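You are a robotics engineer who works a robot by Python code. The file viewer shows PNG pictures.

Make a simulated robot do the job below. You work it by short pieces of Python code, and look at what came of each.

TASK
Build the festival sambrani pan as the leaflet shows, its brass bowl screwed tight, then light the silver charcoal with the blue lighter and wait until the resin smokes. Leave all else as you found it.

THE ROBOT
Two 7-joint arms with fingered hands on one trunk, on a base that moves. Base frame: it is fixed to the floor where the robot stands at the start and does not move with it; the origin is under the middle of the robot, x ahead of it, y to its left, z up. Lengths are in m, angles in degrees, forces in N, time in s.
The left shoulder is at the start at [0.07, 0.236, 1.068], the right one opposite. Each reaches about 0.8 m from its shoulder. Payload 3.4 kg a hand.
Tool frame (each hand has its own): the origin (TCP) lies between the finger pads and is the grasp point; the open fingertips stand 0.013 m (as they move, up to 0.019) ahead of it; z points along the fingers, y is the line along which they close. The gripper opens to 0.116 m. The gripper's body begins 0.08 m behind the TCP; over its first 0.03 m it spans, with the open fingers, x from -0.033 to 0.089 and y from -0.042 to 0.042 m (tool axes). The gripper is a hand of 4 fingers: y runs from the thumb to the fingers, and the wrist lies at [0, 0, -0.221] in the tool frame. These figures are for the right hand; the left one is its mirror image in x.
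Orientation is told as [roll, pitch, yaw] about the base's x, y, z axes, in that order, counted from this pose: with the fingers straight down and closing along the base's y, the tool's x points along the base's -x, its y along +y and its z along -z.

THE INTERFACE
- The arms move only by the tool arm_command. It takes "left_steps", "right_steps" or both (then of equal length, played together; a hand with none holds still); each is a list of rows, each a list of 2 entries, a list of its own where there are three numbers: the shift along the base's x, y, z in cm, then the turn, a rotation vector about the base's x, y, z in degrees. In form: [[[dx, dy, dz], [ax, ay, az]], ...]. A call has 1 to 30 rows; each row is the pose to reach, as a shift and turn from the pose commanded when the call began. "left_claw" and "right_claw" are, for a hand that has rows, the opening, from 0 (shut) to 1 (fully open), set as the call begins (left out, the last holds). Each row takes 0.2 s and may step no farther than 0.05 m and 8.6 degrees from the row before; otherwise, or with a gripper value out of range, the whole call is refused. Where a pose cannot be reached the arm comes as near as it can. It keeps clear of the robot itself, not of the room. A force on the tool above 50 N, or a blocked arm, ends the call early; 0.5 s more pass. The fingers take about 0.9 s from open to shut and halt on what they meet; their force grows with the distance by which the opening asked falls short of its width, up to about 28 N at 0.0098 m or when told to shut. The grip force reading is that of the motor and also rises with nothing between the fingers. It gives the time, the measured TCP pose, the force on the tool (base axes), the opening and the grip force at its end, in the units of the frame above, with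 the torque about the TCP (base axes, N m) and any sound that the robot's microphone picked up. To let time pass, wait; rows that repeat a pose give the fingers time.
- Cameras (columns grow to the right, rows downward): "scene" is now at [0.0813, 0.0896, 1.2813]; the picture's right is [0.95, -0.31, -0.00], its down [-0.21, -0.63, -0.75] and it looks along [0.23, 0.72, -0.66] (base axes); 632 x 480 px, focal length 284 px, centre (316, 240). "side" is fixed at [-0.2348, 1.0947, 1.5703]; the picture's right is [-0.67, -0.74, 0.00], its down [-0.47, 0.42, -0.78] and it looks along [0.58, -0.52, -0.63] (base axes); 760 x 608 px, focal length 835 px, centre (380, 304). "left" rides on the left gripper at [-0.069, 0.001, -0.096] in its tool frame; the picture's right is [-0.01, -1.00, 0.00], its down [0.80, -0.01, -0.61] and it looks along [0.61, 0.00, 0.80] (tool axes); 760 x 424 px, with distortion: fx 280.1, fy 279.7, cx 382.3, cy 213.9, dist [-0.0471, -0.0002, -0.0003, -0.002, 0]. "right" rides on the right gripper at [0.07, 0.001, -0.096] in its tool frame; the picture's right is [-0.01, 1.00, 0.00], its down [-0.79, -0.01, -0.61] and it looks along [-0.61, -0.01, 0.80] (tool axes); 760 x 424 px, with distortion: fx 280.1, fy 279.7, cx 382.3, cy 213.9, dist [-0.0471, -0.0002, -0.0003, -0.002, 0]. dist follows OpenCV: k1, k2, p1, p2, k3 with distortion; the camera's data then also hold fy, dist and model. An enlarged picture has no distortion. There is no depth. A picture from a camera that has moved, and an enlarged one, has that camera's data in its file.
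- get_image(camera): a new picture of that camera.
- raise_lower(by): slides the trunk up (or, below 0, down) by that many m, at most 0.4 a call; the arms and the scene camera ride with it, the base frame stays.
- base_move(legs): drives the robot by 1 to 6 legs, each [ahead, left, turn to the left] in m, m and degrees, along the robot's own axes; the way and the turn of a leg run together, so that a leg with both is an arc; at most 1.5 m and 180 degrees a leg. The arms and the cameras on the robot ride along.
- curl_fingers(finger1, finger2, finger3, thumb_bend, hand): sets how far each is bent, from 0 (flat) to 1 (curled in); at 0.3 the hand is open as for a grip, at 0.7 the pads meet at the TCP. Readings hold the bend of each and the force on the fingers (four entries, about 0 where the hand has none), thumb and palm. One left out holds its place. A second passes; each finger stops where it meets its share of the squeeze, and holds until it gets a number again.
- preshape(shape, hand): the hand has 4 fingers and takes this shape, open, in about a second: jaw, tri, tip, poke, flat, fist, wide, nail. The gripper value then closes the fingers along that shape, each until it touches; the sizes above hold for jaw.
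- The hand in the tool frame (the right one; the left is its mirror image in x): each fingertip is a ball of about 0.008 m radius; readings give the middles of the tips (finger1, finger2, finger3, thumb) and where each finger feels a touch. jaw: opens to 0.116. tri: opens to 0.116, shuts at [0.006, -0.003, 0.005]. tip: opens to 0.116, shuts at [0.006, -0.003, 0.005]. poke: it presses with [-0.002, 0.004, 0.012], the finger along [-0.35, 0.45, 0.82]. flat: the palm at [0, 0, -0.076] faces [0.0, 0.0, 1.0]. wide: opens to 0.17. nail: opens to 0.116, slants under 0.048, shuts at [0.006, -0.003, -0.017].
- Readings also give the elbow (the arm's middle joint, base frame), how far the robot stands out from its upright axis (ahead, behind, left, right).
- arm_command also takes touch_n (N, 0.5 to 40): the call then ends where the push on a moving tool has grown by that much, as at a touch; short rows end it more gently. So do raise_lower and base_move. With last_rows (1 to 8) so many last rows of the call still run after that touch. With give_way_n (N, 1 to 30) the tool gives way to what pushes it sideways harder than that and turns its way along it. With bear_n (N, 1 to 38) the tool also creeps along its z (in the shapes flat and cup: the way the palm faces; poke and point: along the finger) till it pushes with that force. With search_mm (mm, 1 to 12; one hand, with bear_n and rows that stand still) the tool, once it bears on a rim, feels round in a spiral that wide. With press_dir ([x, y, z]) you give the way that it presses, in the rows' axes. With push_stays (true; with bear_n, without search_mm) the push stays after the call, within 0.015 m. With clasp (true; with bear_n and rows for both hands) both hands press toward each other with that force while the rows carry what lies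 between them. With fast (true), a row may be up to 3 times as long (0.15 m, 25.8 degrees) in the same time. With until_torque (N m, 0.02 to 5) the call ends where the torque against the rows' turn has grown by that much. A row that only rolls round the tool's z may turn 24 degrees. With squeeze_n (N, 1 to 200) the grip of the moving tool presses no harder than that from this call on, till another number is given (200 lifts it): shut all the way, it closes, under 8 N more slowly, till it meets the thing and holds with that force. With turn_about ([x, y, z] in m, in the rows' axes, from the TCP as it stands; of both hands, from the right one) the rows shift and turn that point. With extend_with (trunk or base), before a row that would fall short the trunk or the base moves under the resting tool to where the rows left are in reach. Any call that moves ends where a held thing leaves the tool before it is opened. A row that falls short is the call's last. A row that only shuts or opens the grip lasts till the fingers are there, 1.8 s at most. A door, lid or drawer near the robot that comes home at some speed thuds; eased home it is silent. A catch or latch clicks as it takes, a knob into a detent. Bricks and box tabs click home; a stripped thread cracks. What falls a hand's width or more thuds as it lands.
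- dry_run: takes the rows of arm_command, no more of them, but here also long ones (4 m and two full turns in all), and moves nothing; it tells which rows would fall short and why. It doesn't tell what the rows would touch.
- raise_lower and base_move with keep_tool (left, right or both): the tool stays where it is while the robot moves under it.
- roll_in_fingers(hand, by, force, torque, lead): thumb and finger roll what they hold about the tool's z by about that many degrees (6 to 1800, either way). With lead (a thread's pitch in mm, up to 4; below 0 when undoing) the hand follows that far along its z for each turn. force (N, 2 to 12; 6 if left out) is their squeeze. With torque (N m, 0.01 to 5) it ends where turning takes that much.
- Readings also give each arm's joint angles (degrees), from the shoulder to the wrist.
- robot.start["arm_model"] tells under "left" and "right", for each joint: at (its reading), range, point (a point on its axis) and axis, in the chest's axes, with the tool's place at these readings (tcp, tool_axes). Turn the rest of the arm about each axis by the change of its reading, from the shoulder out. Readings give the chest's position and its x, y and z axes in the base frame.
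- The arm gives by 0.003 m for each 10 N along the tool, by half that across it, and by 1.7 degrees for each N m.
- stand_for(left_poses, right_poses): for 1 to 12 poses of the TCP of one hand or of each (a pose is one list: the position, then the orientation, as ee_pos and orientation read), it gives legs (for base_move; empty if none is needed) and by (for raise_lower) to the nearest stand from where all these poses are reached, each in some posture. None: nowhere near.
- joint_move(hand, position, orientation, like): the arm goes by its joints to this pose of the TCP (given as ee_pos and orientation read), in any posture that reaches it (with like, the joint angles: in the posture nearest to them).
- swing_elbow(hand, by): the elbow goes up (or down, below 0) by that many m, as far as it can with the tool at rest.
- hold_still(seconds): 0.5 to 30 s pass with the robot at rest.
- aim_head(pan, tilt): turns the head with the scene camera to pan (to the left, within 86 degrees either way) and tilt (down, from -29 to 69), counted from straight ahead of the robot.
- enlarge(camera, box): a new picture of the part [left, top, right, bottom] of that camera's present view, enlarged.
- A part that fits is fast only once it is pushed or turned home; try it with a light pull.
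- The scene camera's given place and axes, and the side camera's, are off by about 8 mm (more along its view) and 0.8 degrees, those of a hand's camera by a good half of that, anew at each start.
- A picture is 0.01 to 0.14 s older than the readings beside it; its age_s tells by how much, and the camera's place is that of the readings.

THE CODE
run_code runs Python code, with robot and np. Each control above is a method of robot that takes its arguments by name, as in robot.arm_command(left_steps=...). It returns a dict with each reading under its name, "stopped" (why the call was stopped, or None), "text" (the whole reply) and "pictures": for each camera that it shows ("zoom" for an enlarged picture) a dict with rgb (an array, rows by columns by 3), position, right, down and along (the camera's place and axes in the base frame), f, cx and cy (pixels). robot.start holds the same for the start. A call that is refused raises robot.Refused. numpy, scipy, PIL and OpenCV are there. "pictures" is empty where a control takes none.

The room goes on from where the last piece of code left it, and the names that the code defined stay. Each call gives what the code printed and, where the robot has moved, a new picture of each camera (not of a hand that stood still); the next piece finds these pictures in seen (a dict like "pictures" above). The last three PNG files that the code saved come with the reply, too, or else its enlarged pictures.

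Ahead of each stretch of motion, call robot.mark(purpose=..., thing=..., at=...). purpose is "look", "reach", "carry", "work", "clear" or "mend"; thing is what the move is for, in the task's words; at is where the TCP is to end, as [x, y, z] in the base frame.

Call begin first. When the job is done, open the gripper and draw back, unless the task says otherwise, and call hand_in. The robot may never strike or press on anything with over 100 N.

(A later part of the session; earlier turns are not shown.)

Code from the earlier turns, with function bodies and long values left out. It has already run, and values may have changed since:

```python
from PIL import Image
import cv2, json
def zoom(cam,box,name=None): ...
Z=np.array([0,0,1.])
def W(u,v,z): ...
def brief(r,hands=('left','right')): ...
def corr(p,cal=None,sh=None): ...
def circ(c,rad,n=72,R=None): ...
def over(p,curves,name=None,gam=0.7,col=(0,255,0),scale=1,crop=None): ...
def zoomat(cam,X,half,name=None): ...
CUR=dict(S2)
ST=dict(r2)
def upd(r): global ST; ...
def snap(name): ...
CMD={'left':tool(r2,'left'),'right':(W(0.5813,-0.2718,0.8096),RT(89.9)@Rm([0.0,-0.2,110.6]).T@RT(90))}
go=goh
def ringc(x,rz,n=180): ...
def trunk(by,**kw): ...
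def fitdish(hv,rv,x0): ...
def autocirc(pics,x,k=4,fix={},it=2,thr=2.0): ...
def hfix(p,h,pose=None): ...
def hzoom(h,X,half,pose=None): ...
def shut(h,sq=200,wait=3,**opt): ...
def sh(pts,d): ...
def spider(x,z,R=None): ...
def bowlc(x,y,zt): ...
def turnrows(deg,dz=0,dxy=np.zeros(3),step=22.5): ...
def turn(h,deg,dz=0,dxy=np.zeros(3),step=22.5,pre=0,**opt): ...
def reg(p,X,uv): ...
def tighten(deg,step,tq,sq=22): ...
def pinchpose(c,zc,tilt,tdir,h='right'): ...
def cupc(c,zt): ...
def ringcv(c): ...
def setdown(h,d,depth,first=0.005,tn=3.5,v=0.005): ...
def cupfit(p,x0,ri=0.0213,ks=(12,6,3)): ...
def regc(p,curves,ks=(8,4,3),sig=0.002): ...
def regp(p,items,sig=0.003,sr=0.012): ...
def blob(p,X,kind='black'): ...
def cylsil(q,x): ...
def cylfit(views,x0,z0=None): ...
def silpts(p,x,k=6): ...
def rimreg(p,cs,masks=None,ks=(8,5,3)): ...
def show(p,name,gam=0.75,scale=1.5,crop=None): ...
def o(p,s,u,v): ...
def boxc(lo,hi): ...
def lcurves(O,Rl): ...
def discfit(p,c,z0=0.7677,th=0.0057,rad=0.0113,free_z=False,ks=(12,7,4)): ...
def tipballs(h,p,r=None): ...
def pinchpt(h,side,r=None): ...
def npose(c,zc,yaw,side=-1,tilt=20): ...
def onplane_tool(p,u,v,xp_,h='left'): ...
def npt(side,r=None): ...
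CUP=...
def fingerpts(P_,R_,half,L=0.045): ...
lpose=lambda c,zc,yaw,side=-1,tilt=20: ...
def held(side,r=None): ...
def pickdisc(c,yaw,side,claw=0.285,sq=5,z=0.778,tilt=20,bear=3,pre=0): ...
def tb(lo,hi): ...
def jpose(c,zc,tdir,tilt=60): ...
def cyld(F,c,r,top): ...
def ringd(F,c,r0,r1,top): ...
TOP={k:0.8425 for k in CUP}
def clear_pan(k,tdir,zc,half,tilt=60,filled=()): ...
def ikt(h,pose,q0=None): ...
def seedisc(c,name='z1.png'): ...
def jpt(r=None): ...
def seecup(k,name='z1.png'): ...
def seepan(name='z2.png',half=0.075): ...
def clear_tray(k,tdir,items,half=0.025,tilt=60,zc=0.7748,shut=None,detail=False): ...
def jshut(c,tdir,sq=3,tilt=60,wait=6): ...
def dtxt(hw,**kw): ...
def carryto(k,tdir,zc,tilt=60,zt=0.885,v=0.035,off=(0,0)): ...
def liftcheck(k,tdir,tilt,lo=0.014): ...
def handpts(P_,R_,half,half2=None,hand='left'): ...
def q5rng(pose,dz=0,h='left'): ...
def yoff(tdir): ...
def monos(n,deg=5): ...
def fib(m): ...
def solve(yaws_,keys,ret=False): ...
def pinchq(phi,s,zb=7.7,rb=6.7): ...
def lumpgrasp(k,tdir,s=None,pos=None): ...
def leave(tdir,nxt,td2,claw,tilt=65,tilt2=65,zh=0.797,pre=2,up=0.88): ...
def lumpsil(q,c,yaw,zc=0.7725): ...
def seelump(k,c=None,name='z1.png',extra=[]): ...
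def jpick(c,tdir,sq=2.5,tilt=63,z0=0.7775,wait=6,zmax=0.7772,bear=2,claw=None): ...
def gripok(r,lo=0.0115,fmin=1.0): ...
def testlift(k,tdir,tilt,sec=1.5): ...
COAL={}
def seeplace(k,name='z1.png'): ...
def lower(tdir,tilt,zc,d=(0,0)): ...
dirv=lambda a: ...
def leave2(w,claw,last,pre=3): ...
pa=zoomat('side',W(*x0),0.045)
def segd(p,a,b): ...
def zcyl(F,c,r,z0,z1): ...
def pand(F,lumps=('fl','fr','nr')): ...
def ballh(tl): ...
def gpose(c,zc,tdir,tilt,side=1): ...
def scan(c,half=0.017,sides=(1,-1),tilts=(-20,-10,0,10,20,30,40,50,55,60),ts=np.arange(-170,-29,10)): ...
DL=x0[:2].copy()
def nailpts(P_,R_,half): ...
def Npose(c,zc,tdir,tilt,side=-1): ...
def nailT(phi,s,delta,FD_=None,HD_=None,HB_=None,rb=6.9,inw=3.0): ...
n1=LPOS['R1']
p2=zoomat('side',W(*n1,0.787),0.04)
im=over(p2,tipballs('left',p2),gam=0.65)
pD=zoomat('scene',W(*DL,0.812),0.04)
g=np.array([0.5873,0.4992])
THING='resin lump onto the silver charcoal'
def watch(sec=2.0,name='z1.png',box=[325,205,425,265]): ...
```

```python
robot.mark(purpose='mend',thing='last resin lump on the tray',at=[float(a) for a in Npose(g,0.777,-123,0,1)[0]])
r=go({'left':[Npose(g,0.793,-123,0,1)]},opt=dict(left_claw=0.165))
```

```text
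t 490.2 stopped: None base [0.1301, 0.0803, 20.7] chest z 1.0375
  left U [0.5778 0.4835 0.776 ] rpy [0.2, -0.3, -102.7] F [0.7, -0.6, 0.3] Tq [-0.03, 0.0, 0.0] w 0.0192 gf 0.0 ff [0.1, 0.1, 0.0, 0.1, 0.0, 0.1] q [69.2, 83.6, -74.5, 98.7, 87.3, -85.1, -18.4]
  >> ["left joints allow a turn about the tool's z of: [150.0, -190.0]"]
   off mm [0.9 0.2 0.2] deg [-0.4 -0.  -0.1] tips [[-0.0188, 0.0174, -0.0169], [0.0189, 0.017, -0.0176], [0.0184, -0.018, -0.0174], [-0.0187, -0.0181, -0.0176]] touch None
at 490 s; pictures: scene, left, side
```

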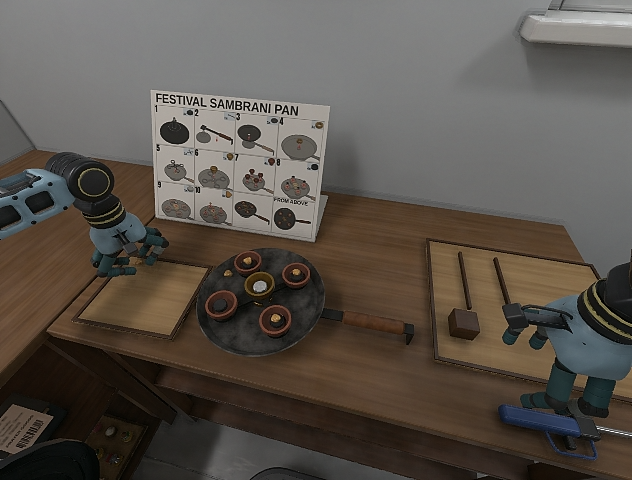

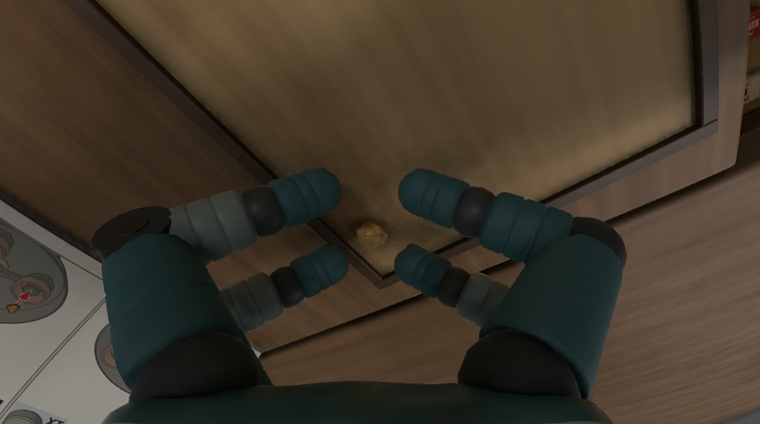

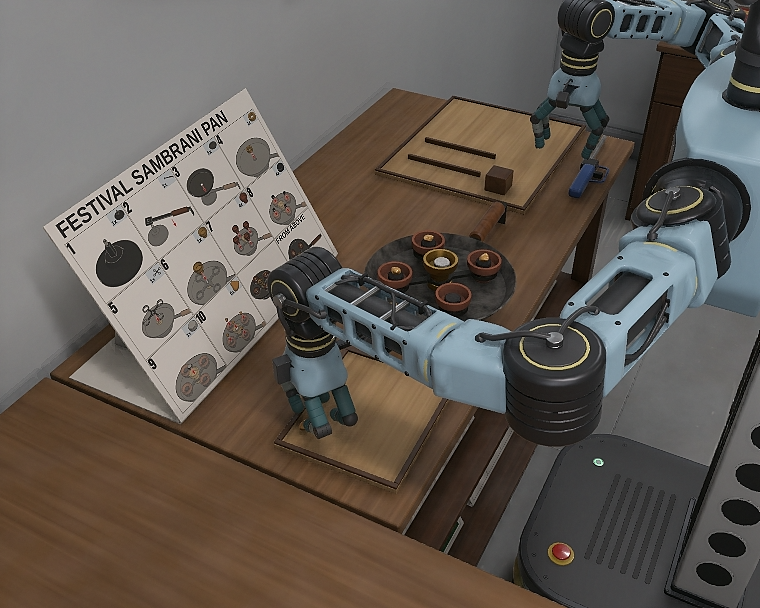

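```python
snap('S90');c1,pz=seelump('R1',c=g)
p2=zoomat('side',W(*n1,0.782),0.035);im=over(p2,tipballs('left',p2),gam=0.65);cv2.polylines(im,[np.round(lumpsil(corr(p2),c1,0)*16).astype(np.int32)],True,(255,0,0),1,cv2.LINE_AA,4);Image.fromarray(im).resize((1064,851),Image.BICUBIC).save('z2.png')
for phi in (125,135,145,155,165): print(phi,[int(pinchq(phi,s,zb=9.7,rb=6.9)[0]) for s in np.arange(-3,3.1,1)])
```

```text
lump R1 [588.  499.  -11.4] expected [0.5873 0.4992] 0.0 rms mm 0.19
125 [36, 35, 33, 32, 31, 30, 29]
135 [33, 31, 29, 28, 28, 27, 28]
145 [31, 29, 27, 25, 25, 26, 28]
155 [30, 27, 24, 23, 24, 28, 34]
165 [28, 25, 23, 25, 29, 34, 39]
at 490 s; pictures: z1.png, z2.png
```

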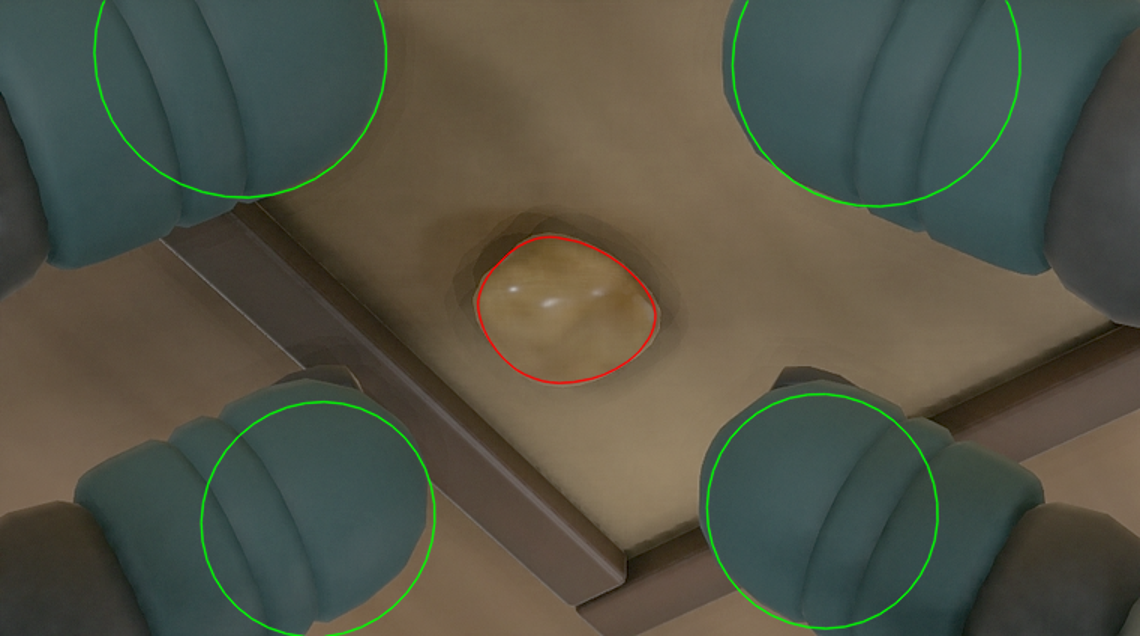

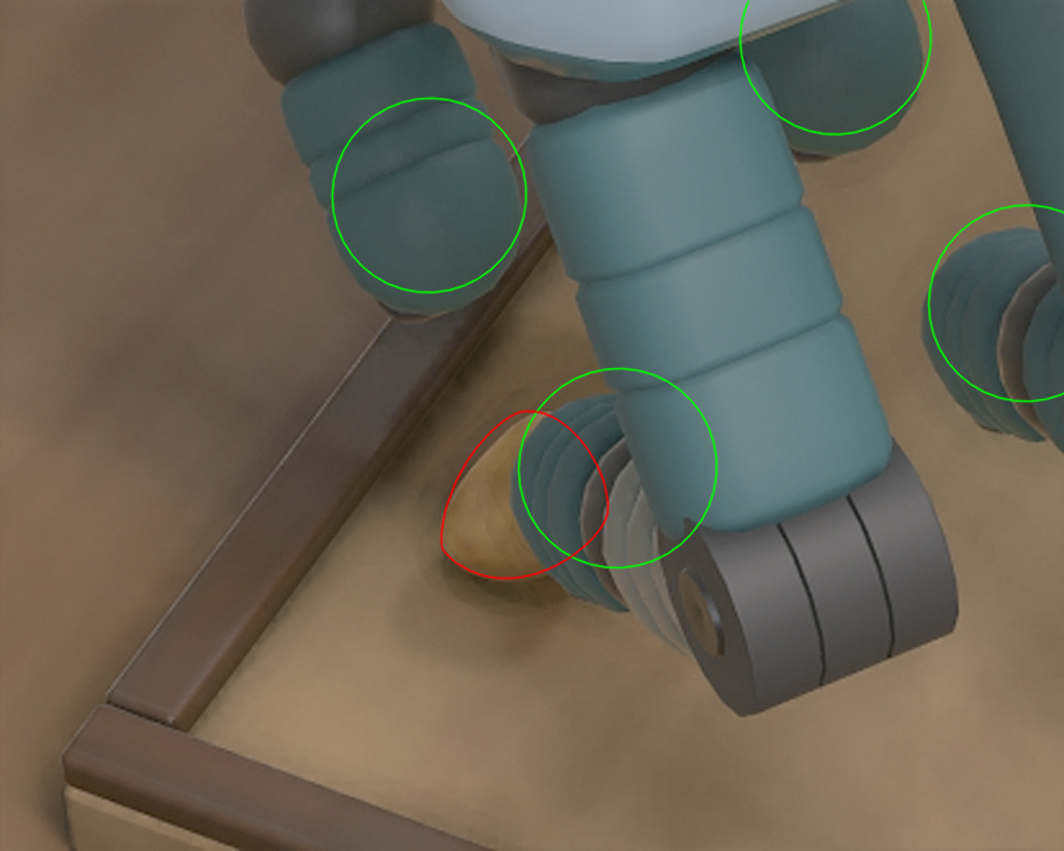

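```python
def npick(c,tdir,tilt,side,z0,sq=3,bear=3,wait=7,zmax=9):
    r=go({'left':[Npose(c,z0,tdir,tilt,side)]},v=0.006,show=False)
    r=upd(robot.arm_command(left_steps=[[[0,0,0],[0,0,0]]]*5,bear_n=bear,press_dir=[0,0,-1]));z1=npt(side)[2];print('press at',npt(side),r['left_ft_force'],r['left_finger forces'],r.get('left_touch'))
    CMD['left']=Npose(c,z1,tdir,tilt,side)
    if z1>zmax: return r
    r=shut('left',sq,wait=wait,bear_n=bear,press_dir=[0,0,-1]);print(npt(side));CMD['left']=Npose(c,(z1+npt(side)[2])/2,tdir,tilt,side);return r
g=c1-0.0012*dirv(-33)+0.0003*dirv(-123)
r=npick(g,-123,0,1,0.7795,bear=4,zmax=0.779)
```

```text
press at [0.5858 0.5006 0.7778] [-1.6, -0.9, 4.4] [0.0, 4.0, 0.1, 0.0, 0.0, 0.1] [None, [0.023, 0.0178, -0.0106], None, None]
t 495.6 stopped: None base [0.1301, 0.0803, 20.7] chest z 1.0375
  left U [0.5753 0.4829 0.759 ] rpy [0.2, -0.2, -102.7] F [-0.6, 0.4, 4.7] Tq [0.09, 0.0, -0.02] w 0.0026 gf 3.2 ff [0.1, 4.5, 5.0, 0.0, 0.1, 0.0] q [67.4, 83.4, -75.4, 98.5, 86.5, -82.4, -18.3]
  >> ["left joints allow a turn about the tool's z of: [150.0, -190.0]"]
   tips [[-0.019, 0.0068, -0.0179], [0.019, 0.0114, -0.0179], [0.0194, -0.0126, -0.0174], [-0.0191, -0.0066, -0.018]] touch [None, [0.0188, 0.0052, -0.0158], [0.0204, -0.0082, -0.014], None]
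[0.5857 0.4989 0.7759]
at 496 s; pictures: scene, left, side
```

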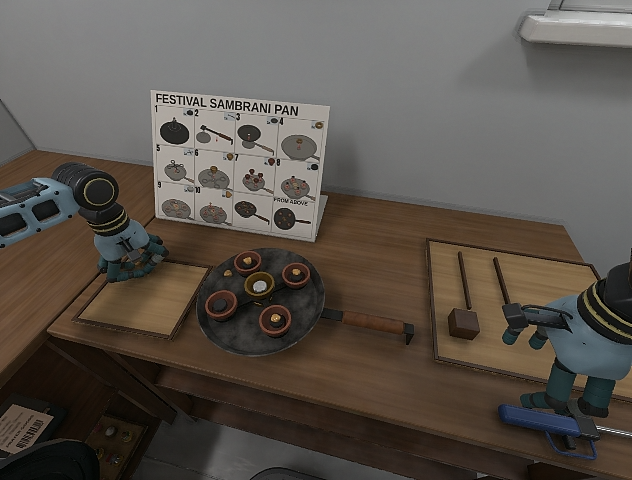

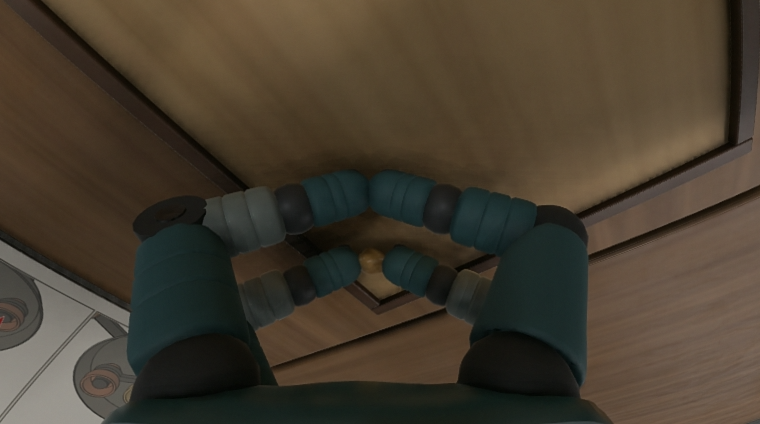

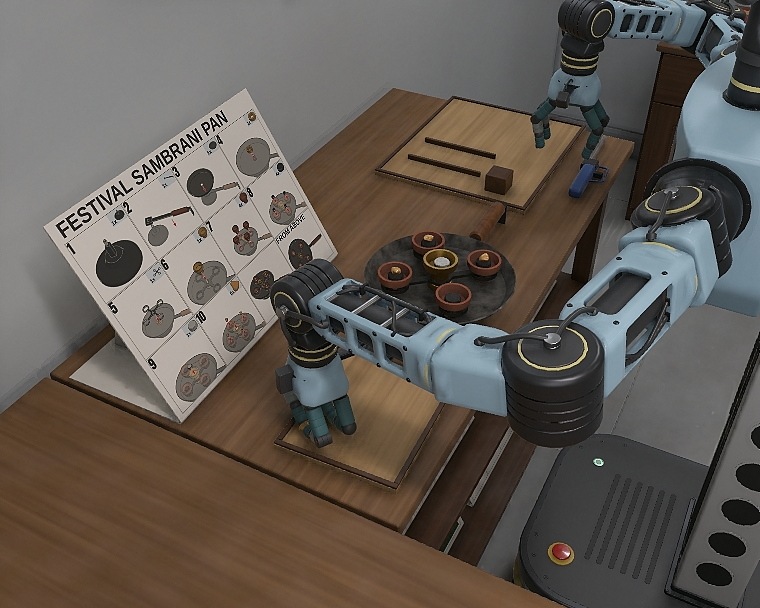

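```python
snap('S91')
import inspect
print(brief(ST) if 'brief' in globals() else '')
```

```text
t 495.6 stopped: None base [0.1301, 0.0803, 20.7] chest z 1.0375
  left U [0.5753 0.4829 0.759 ] rpy [0.2, -0.2, -102.7] F [-0.6, 0.4, 4.7] Tq [0.09, 0.0, -0.02] w 0.0026 gf 3.2 ff [0.1, 4.5, 5.0, 0.0, 0.1, 0.0] q [67.4, 83.4, -75.4, 98.5, 86.5, -82.4, -18.3]
  right U [ 0.4838 -0.2167  0.8641] rpy [0.2, 0.0, -67.0] F [0.4, 0.1, 0.1] Tq [-0.01, -0.01, -0.03] w 0.0667 gf 0.0 ff [0.0, 0.0, 0.0, 0.1, 0.0, 0.0] q [64.9, 73.9, -53.0, 137.2, 94.5, -103.4, 59.1]
  >> ["left joints allow a turn about the tool's z of: [150.0, -190.0]"]
None
at 496 s; pictures: none, as the robot has not moved
```

```python
Image.fromarray(CUR['side']['rgb']).save('z1.png');Image.fromarray(CUR['scene']['rgb']).save('z2.png')
im=zoom('left',[321,225,421,285])['rgb'];Image.fromarray((255*(im/255.)**0.55).astype(np.uint8)).save('z3.png')
print(CUR.keys(),npt(1),ST['left_fingertips'],ST.get('left_touch'));print(THING)
```

```text
dict_keys(['scene', 'right', 'left', 'side']) [0.5857 0.4989 0.7759] [[-0.019, 0.0068, -0.0179], [0.019, 0.0114, -0.0179], [0.0194, -0.0126, -0.0174], [-0.0191, -0.0066, -0.018]] [None, [0.0188, 0.0052, -0.0158], [0.0204, -0.0082, -0.014], None]
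resin lump onto the silver charcoal
at 496 s; pictures: z1.png, z2.png, z3.png
```

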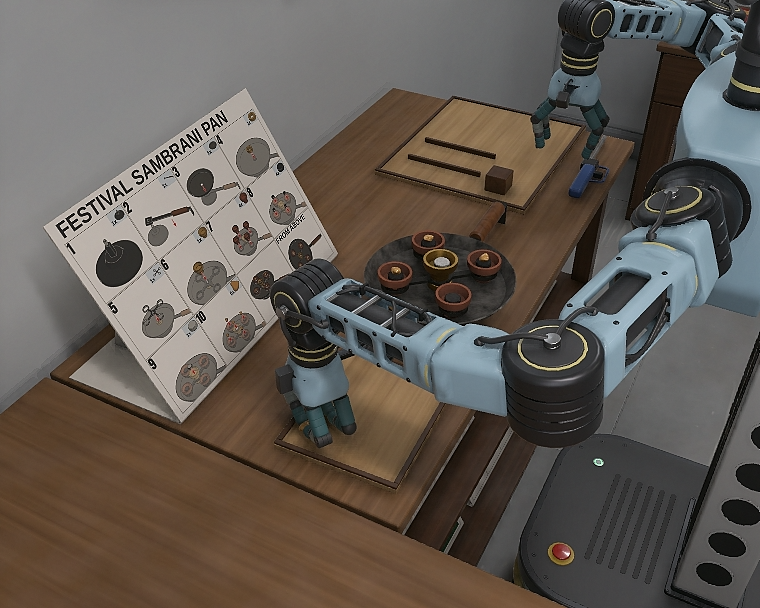

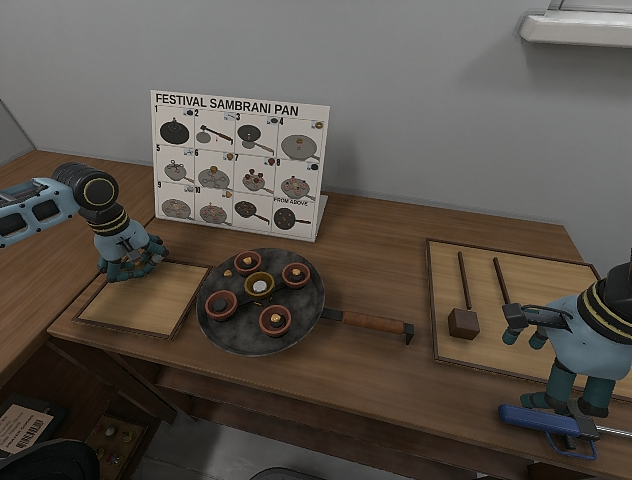

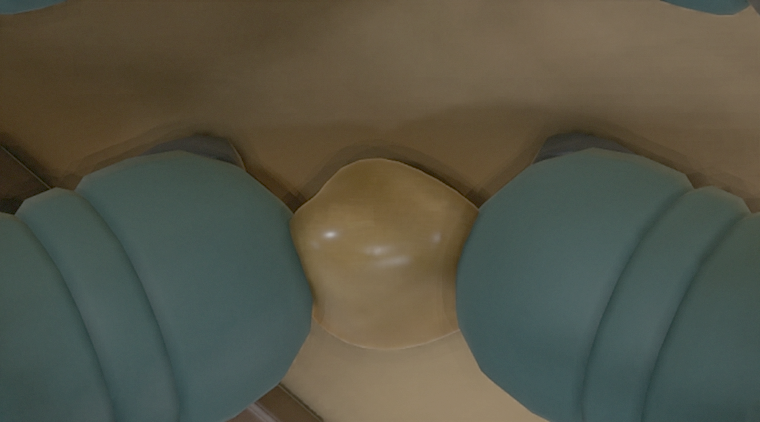

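```python
robot.mark(purpose='carry',thing=THING,at=[float(a) for a in Npose(COAL['bw'],0.862,-100,0,1)[0]])
r=go({'left':[(CMD['left'][0]+0.009*Z,None)]},v=0.004,ramp=(1.5,1),opt=dict(squeeze_n=2))
print(npt(1));r=watch(1.5,box=[321,225,421,285])
```

```text
t 497.4 stopped: None base [0.1301, 0.0803, 20.7] chest z 1.0375
  left U [0.5762 0.4842 0.7658] rpy [0.2, -0.3, -102.7] F [-0.2, 0.5, 0.4] Tq [0.0, -0.03, 0.01] w 0.0023 gf 2.0 ff [0.1, 2.3, 2.2, 0.0, 0.0, 0.0] q [68.0, 83.7, -74.7, 98.9, 86.8, -83.6, -18.2]
  >> ["left joints allow a turn about the tool's z of: [150.0, -190.0]"]
   off mm [-0.3  0.7 -2.9] deg [-0.4 -0.  -0.1] tips [[-0.019, 0.0068, -0.0179], [0.0187, 0.0119, -0.016], [0.0194, -0.0126, -0.0174], [-0.0191, -0.0066, -0.018]] touch [None, [0.0186, 0.0058, -0.015], [0.0215, -0.0058, -0.0152], None]
[0.5866 0.5002 0.7827]
after 1.5 s: gf 2.0 ff [0.0, 2.2, 2.1, 0.1, 0.0, 0.0] [[-0.019, 0.0068, -0.0179], [0.0187, 0.0119, -0.016], [0.0194, -0.0126, -0.0174], [-0.0191, -0.0066, -0.018]] [None, [0.0191, 0.0061, -0.0153], [0.0206, -0.0077, -0.0148], None]
at 499 s; pictures: scene, left, side, z1.png
```

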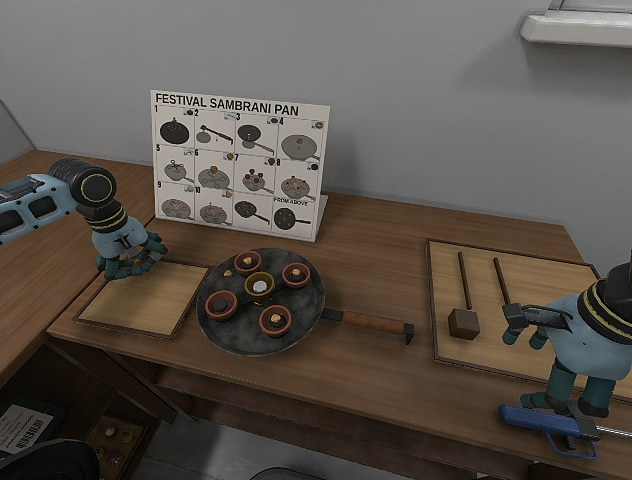

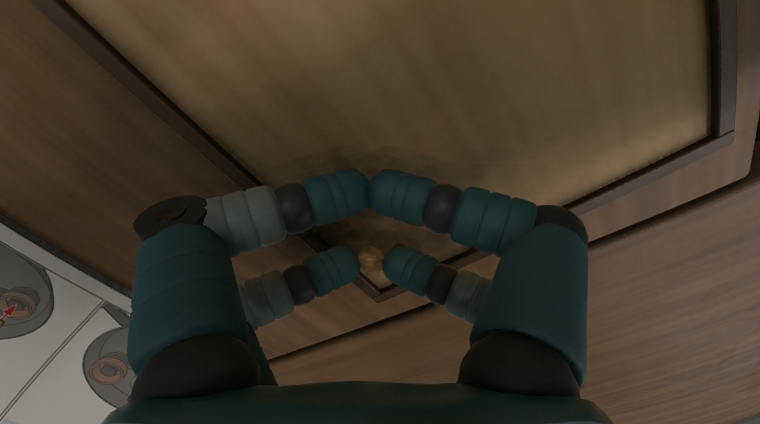

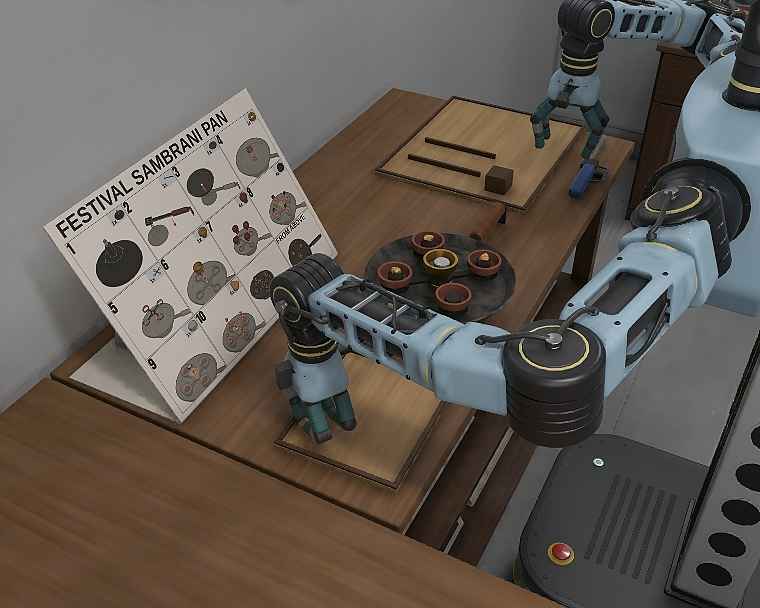

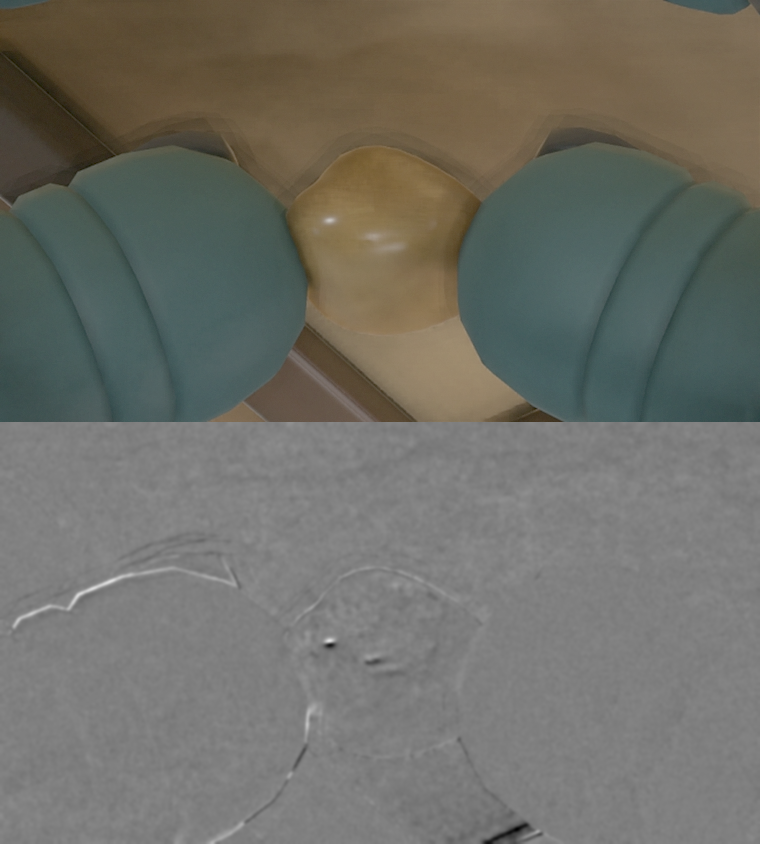

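```python
snap('S92')
wA=[Npose((0.580,0.470),0.790,-123,0,1),Npose((0.566,0.405),0.800,-122,0,1)]
wB=[Npose((0.558,0.365),0.85,-120,0,1),Npose((0.552,0.32),0.873,-119,0,1),Npose(COAL['bw'],0.874,-115,0,1)]
print(dtxt({'left':wA+wB},blend=0.02))
print(dtxt({'left':wA},v=0.015,blend=0.02,ramp=(3,3)))
```

```text
(11, 'every row is in reach')
(10, 'every row is in reach')
at 499 s; pictures: scene, side
```

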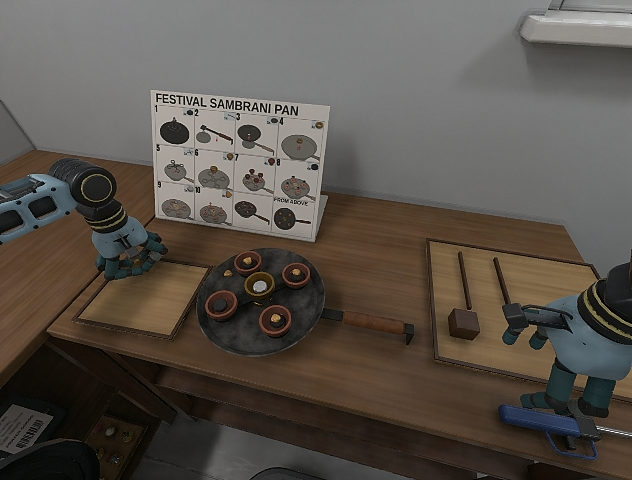

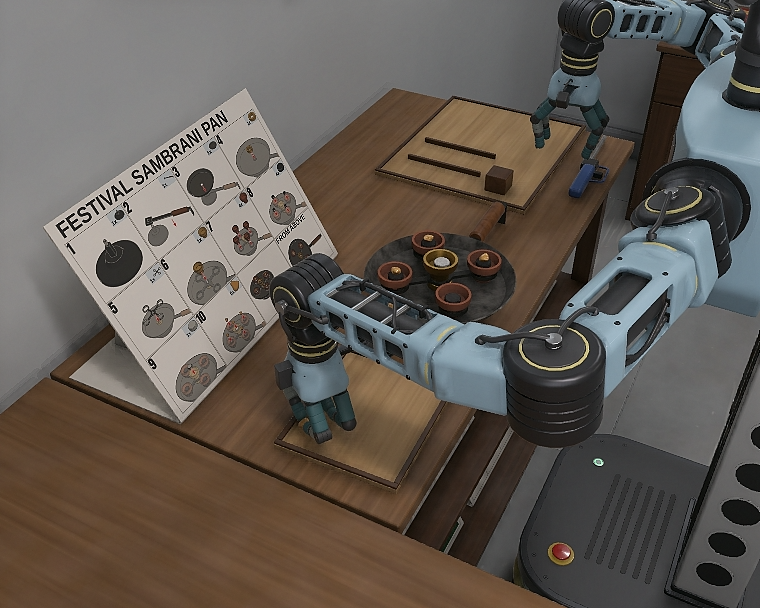

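```python
BX=[321,225,421,285]
def cmp2(a,b,name='z1.png'):
    g=lambda im:cv2.GaussianBlur(cv2.cvtColor(im,cv2.COLOR_RGB2GRAY).astype(np.float32),(0,0),1.5)
    G=lambda im:(255*(im/255.)**0.55).astype(np.uint8)
    Image.fromarray(np.vstack([G(a),G(b)])).save(name)
a0=zoom('left',BX)['rgb']
r=go({'left':wA},v=0.014,blend=0.02,ramp=(3,3))
a1=zoom('left',BX)['rgb'];cmp2(a0,a1)
```

```text
t 501.2 stopped: None base [0.1301, 0.0803, 20.7] chest z 1.0375
  left U [0.5559 0.3901 0.7813] rpy [0.1, 0.3, -101.6] F [0.4, 0.3, 0.3] Tq [0.01, 0.02, 0.02] w 0.0021 gf 2.4 ff [0.0, 2.1, 1.9, 0.0, 0.1, 0.0] q [67.8, 81.5, -72.6, 115.4, 84.9, -87.1, 1.4]
  >> ["left joints allow a turn about the tool's z of: [170.0, -170.0]"]
   off mm [ 0.   1.3 -1.5] deg [ 0.2 -0.2 -0.1] tips [[-0.019, 0.0068, -0.0179], [0.0187, 0.0119, -0.016], [0.0194, -0.0126, -0.0174], [-0.0191, -0.0066, -0.018]] touch [None, [0.0195, 0.0063, -0.0144], [0.0199, -0.0064, -0.0152], None]
at 501 s; pictures: scene, left, side, z1.png
```

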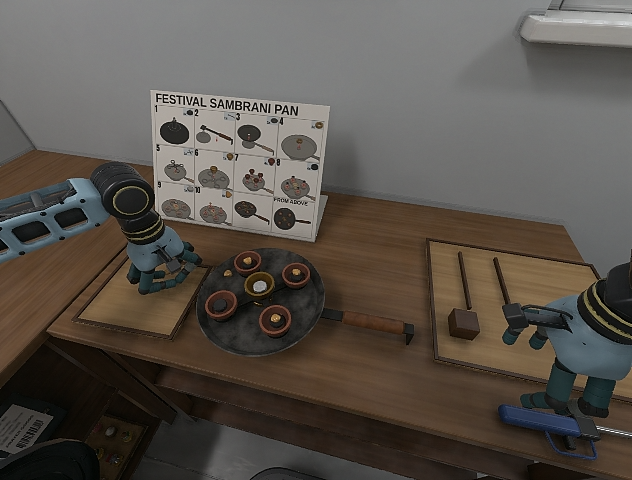

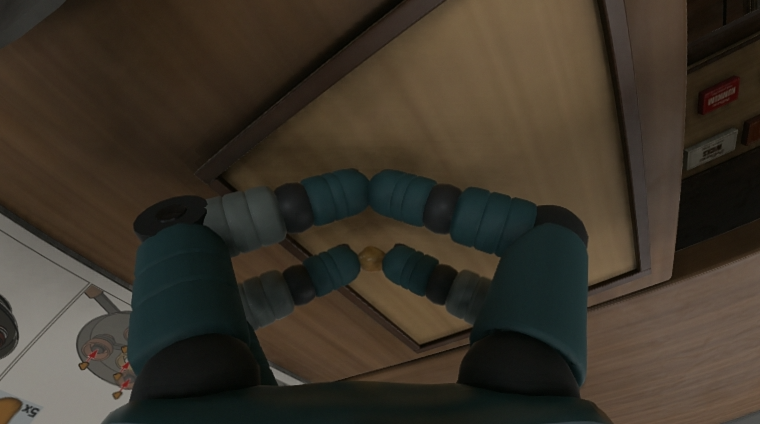

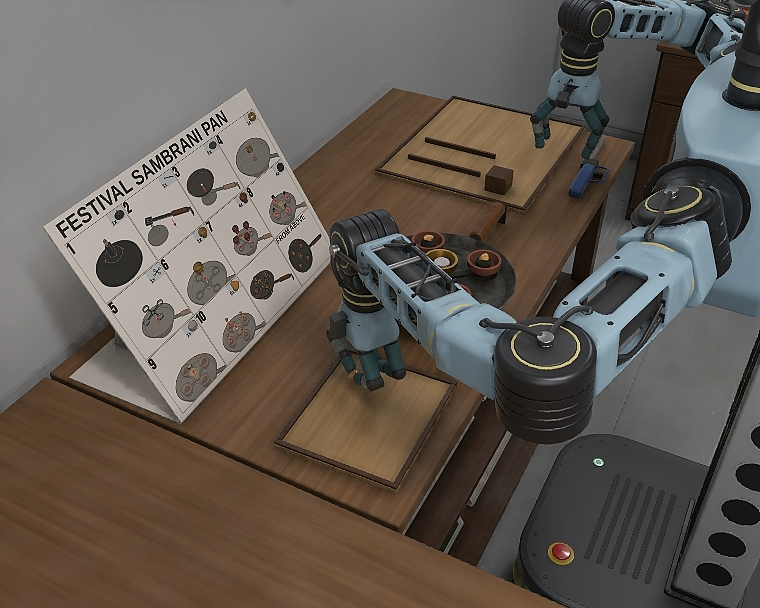

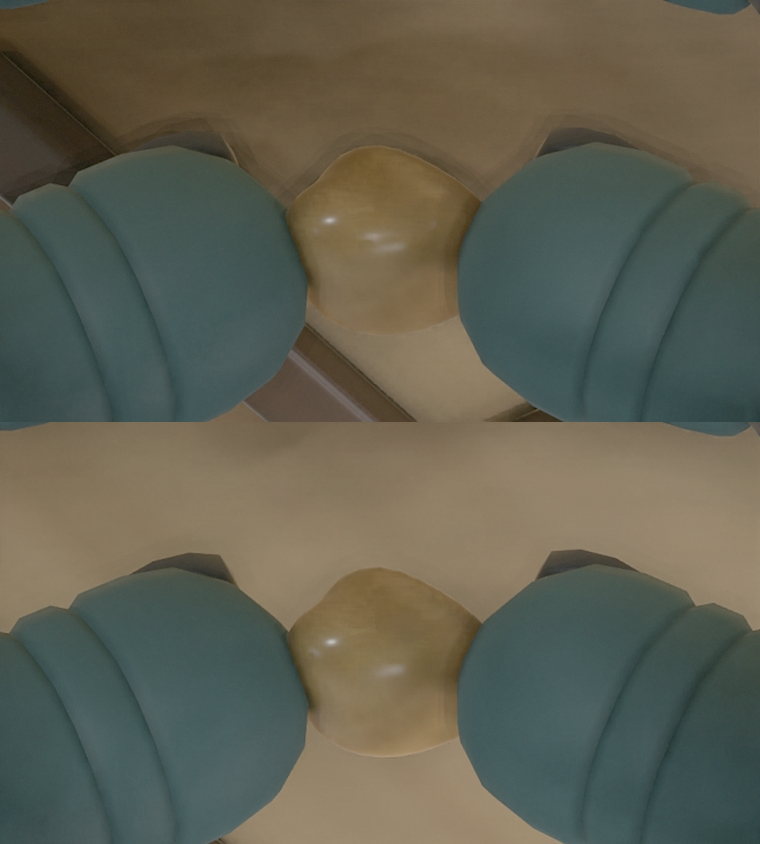

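```python
snap('S93')
wB=[Npose((0.560,0.375),0.845,-121,0,1),Npose((0.553,0.325),0.873,-119,0,1),Npose(COAL['bw'],0.873,-115,0,1)]
n,t=dtxt({'left':wB},v=0.014,blend=0.025,ramp=(3,3));print(n,t)
if t.startswith('every'):
    r=go({'left':wB},v=0.014,blend=0.025,ramp=(3,3));print(npt(1))
    a2=zoom('left',BX)['rgb'];cmp2(a0,a2,'z3.png')
    k='bw';pz=hzoom('left',W(*COAL[k],TOP[k]),0.03);z0=TOP[k]-0.0113;pp=npt(1)
    over(pz,[circ(W(*CUP[k],TOP[k]),0.0213),circ(W(*CUP[k],TOP[k]),0.0249),circ(W(*COAL[k],z0+0.0068),0.0104),circ(W(*COAL[k],z0+0.001),0.0114),W(*COAL[k],pp[2]-0.005)[None]],'z1.png',gam=0.55,scale=1.5)
    ps=seepan()
```

```text
21 every row is in reach
t 506.7 stopped: None base [0.1301, 0.0803, 20.7] chest z 1.0385
  left U [0.5293 0.1765 0.8538] rpy [0.1, 0.1, -94.7] F [0.0, 0.4, 0.9] Tq [0.02, 0.01, -0.02] w 0.0021 gf 1.9 ff [0.0, 1.6, 1.5, 0.0, 0.0, 0.0] q [79.6, 48.5, -72.0, 123.9, 89.7, -102.3, 49.0]
  >> ["left joints allow a turn about the tool's z of: [220.0, -120.0]"]
   off mm [-1.1  2.5 -2. ] deg [ 0.  -0.1 -0.2] tips [[-0.019, 0.0068, -0.0179], [0.0187, 0.0119, -0.016], [0.0194, -0.0126, -0.0174], [-0.0191, -0.0066, -0.018]] touch [None, [0.019, 0.0066, -0.0156], [0.02, -0.006, -0.0149], None]
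[0.5374 0.1937 0.8708]
at 507 s; pictures: scene, left, side, z3.png, z1.png, z2.png
```

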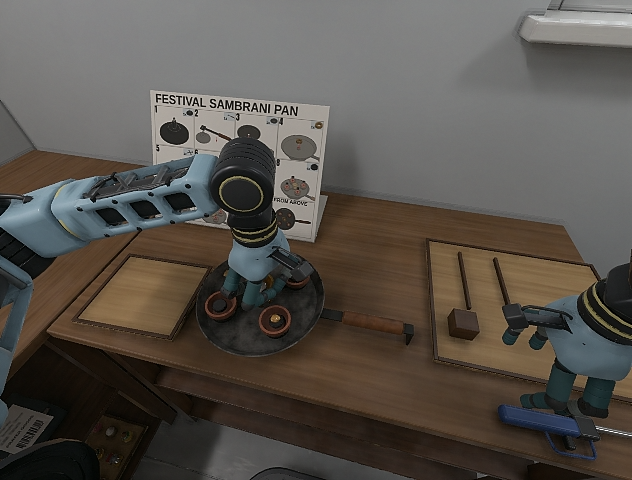

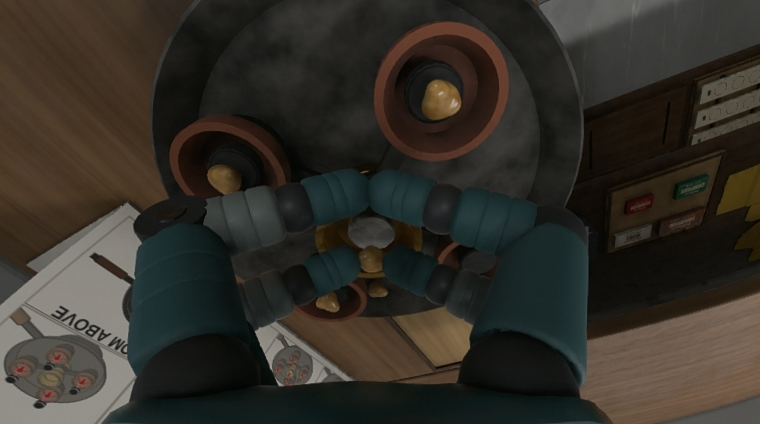

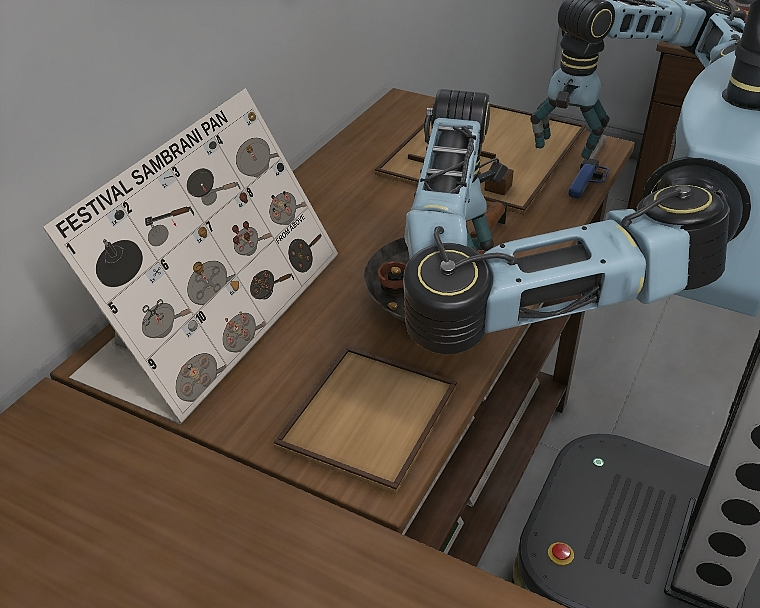

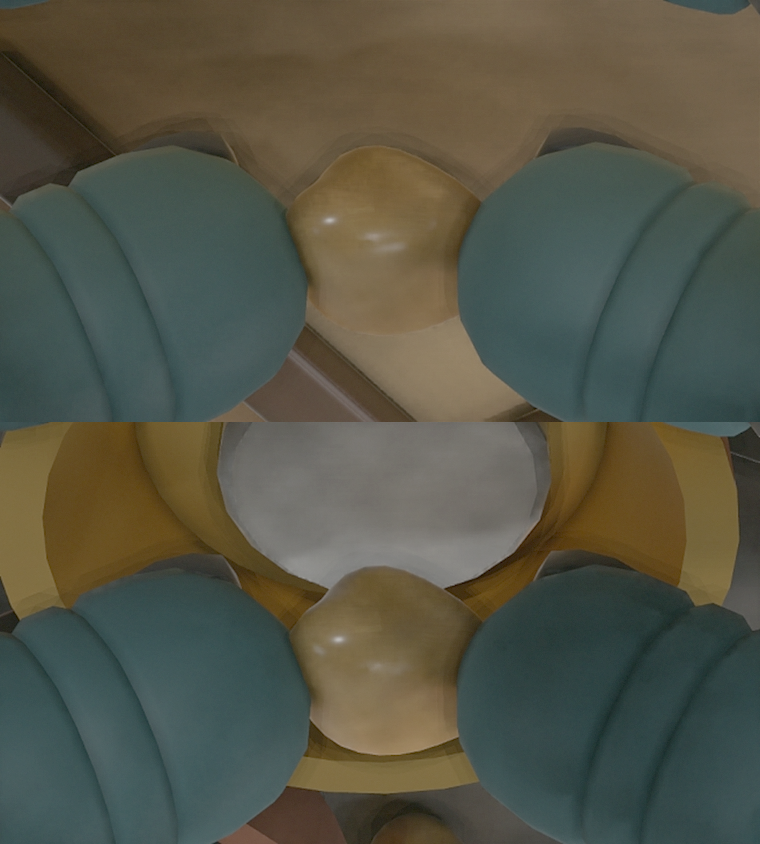

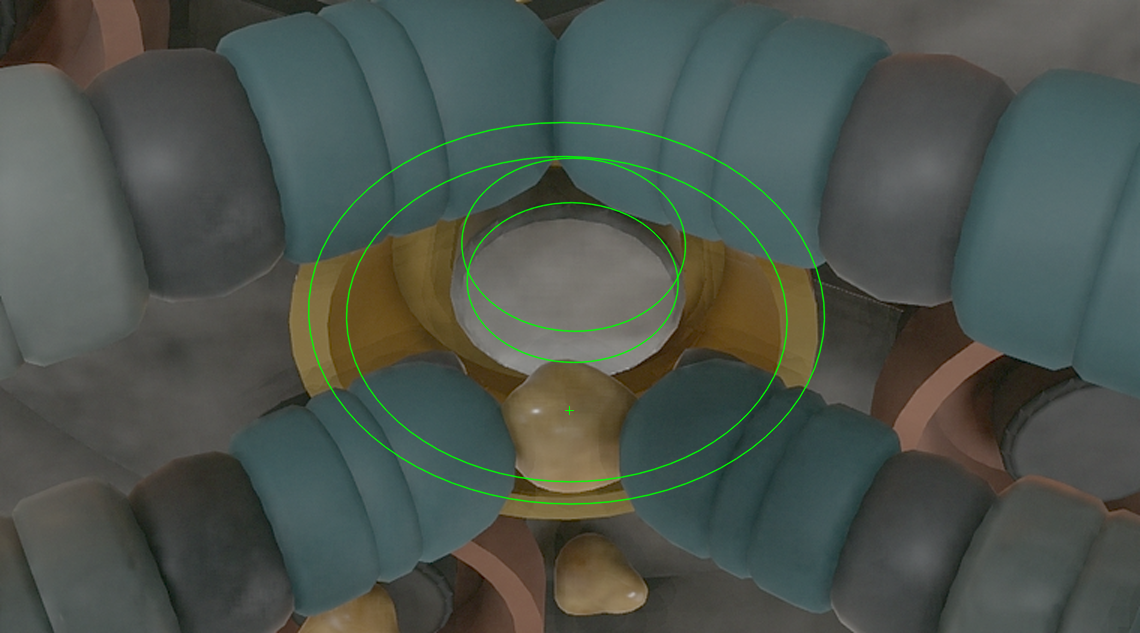

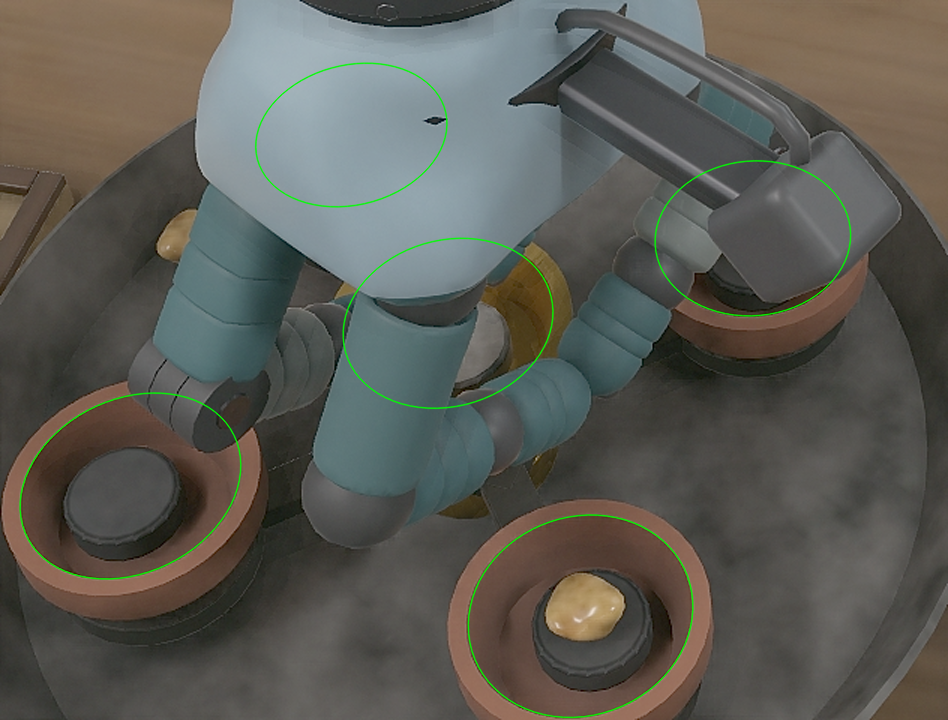

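```python
snap('S94')
DLP1=hzoom('left',W(0.576,0.274,0.812),0.018)
over(DLP1,[W(0.576,0.274,0.812)[None],circ(W(*CUP['fl'],TOP['fl']),0.0249)],'z2.png',gam=0.55,scale=1.5)
c=np.array(COAL['bw'])
r=go({'left':[Npose(c,0.8632,-115,0,1)]},v=0.004,ramp=(1,1.5));print(npt(1))
k='bw';pz=hzoom('left',W(*COAL[k],TOP[k]),0.022);pp=npt(1)
over(pz,[W(*COAL[k],pp[2]-0.005)[None]],'z1.png',gam=0.55,scale=1.5)
```

```text
t 507.8 stopped: None base [0.1301, 0.0803, 20.7] chest z 1.0385
  left U [0.5289 0.1741 0.8449] rpy [0.1, 0.2, -94.8] F [-0.1, -0.8, 0.2] Tq [-0.02, 0.0, -0.02] w 0.0021 gf 2.0 ff [0.1, 1.6, 1.5, 0.1, 0.0, 0.1] q [78.6, 48.6, -72.7, 124.2, 88.3, -101.4, 48.9]
  >> ["left joints allow a turn about the tool's z of: [220.0, -120.0]"]
   off mm [-1.6  0.1 -1.1] deg [ 0.1 -0.2 -0.3] tips [[-0.019, 0.0068, -0.0179], [0.0187, 0.0119, -0.016], [0.0194, -0.0126, -0.0174], [-0.0191, -0.0066, -0.018]] touch [None, [0.019, 0.007, -0.0146], [0.0193, -0.0062, -0.0158], None]
[0.5369 0.1912 0.862 ]
at 508 s; pictures: scene, left, side, z2.png, z1.png
```

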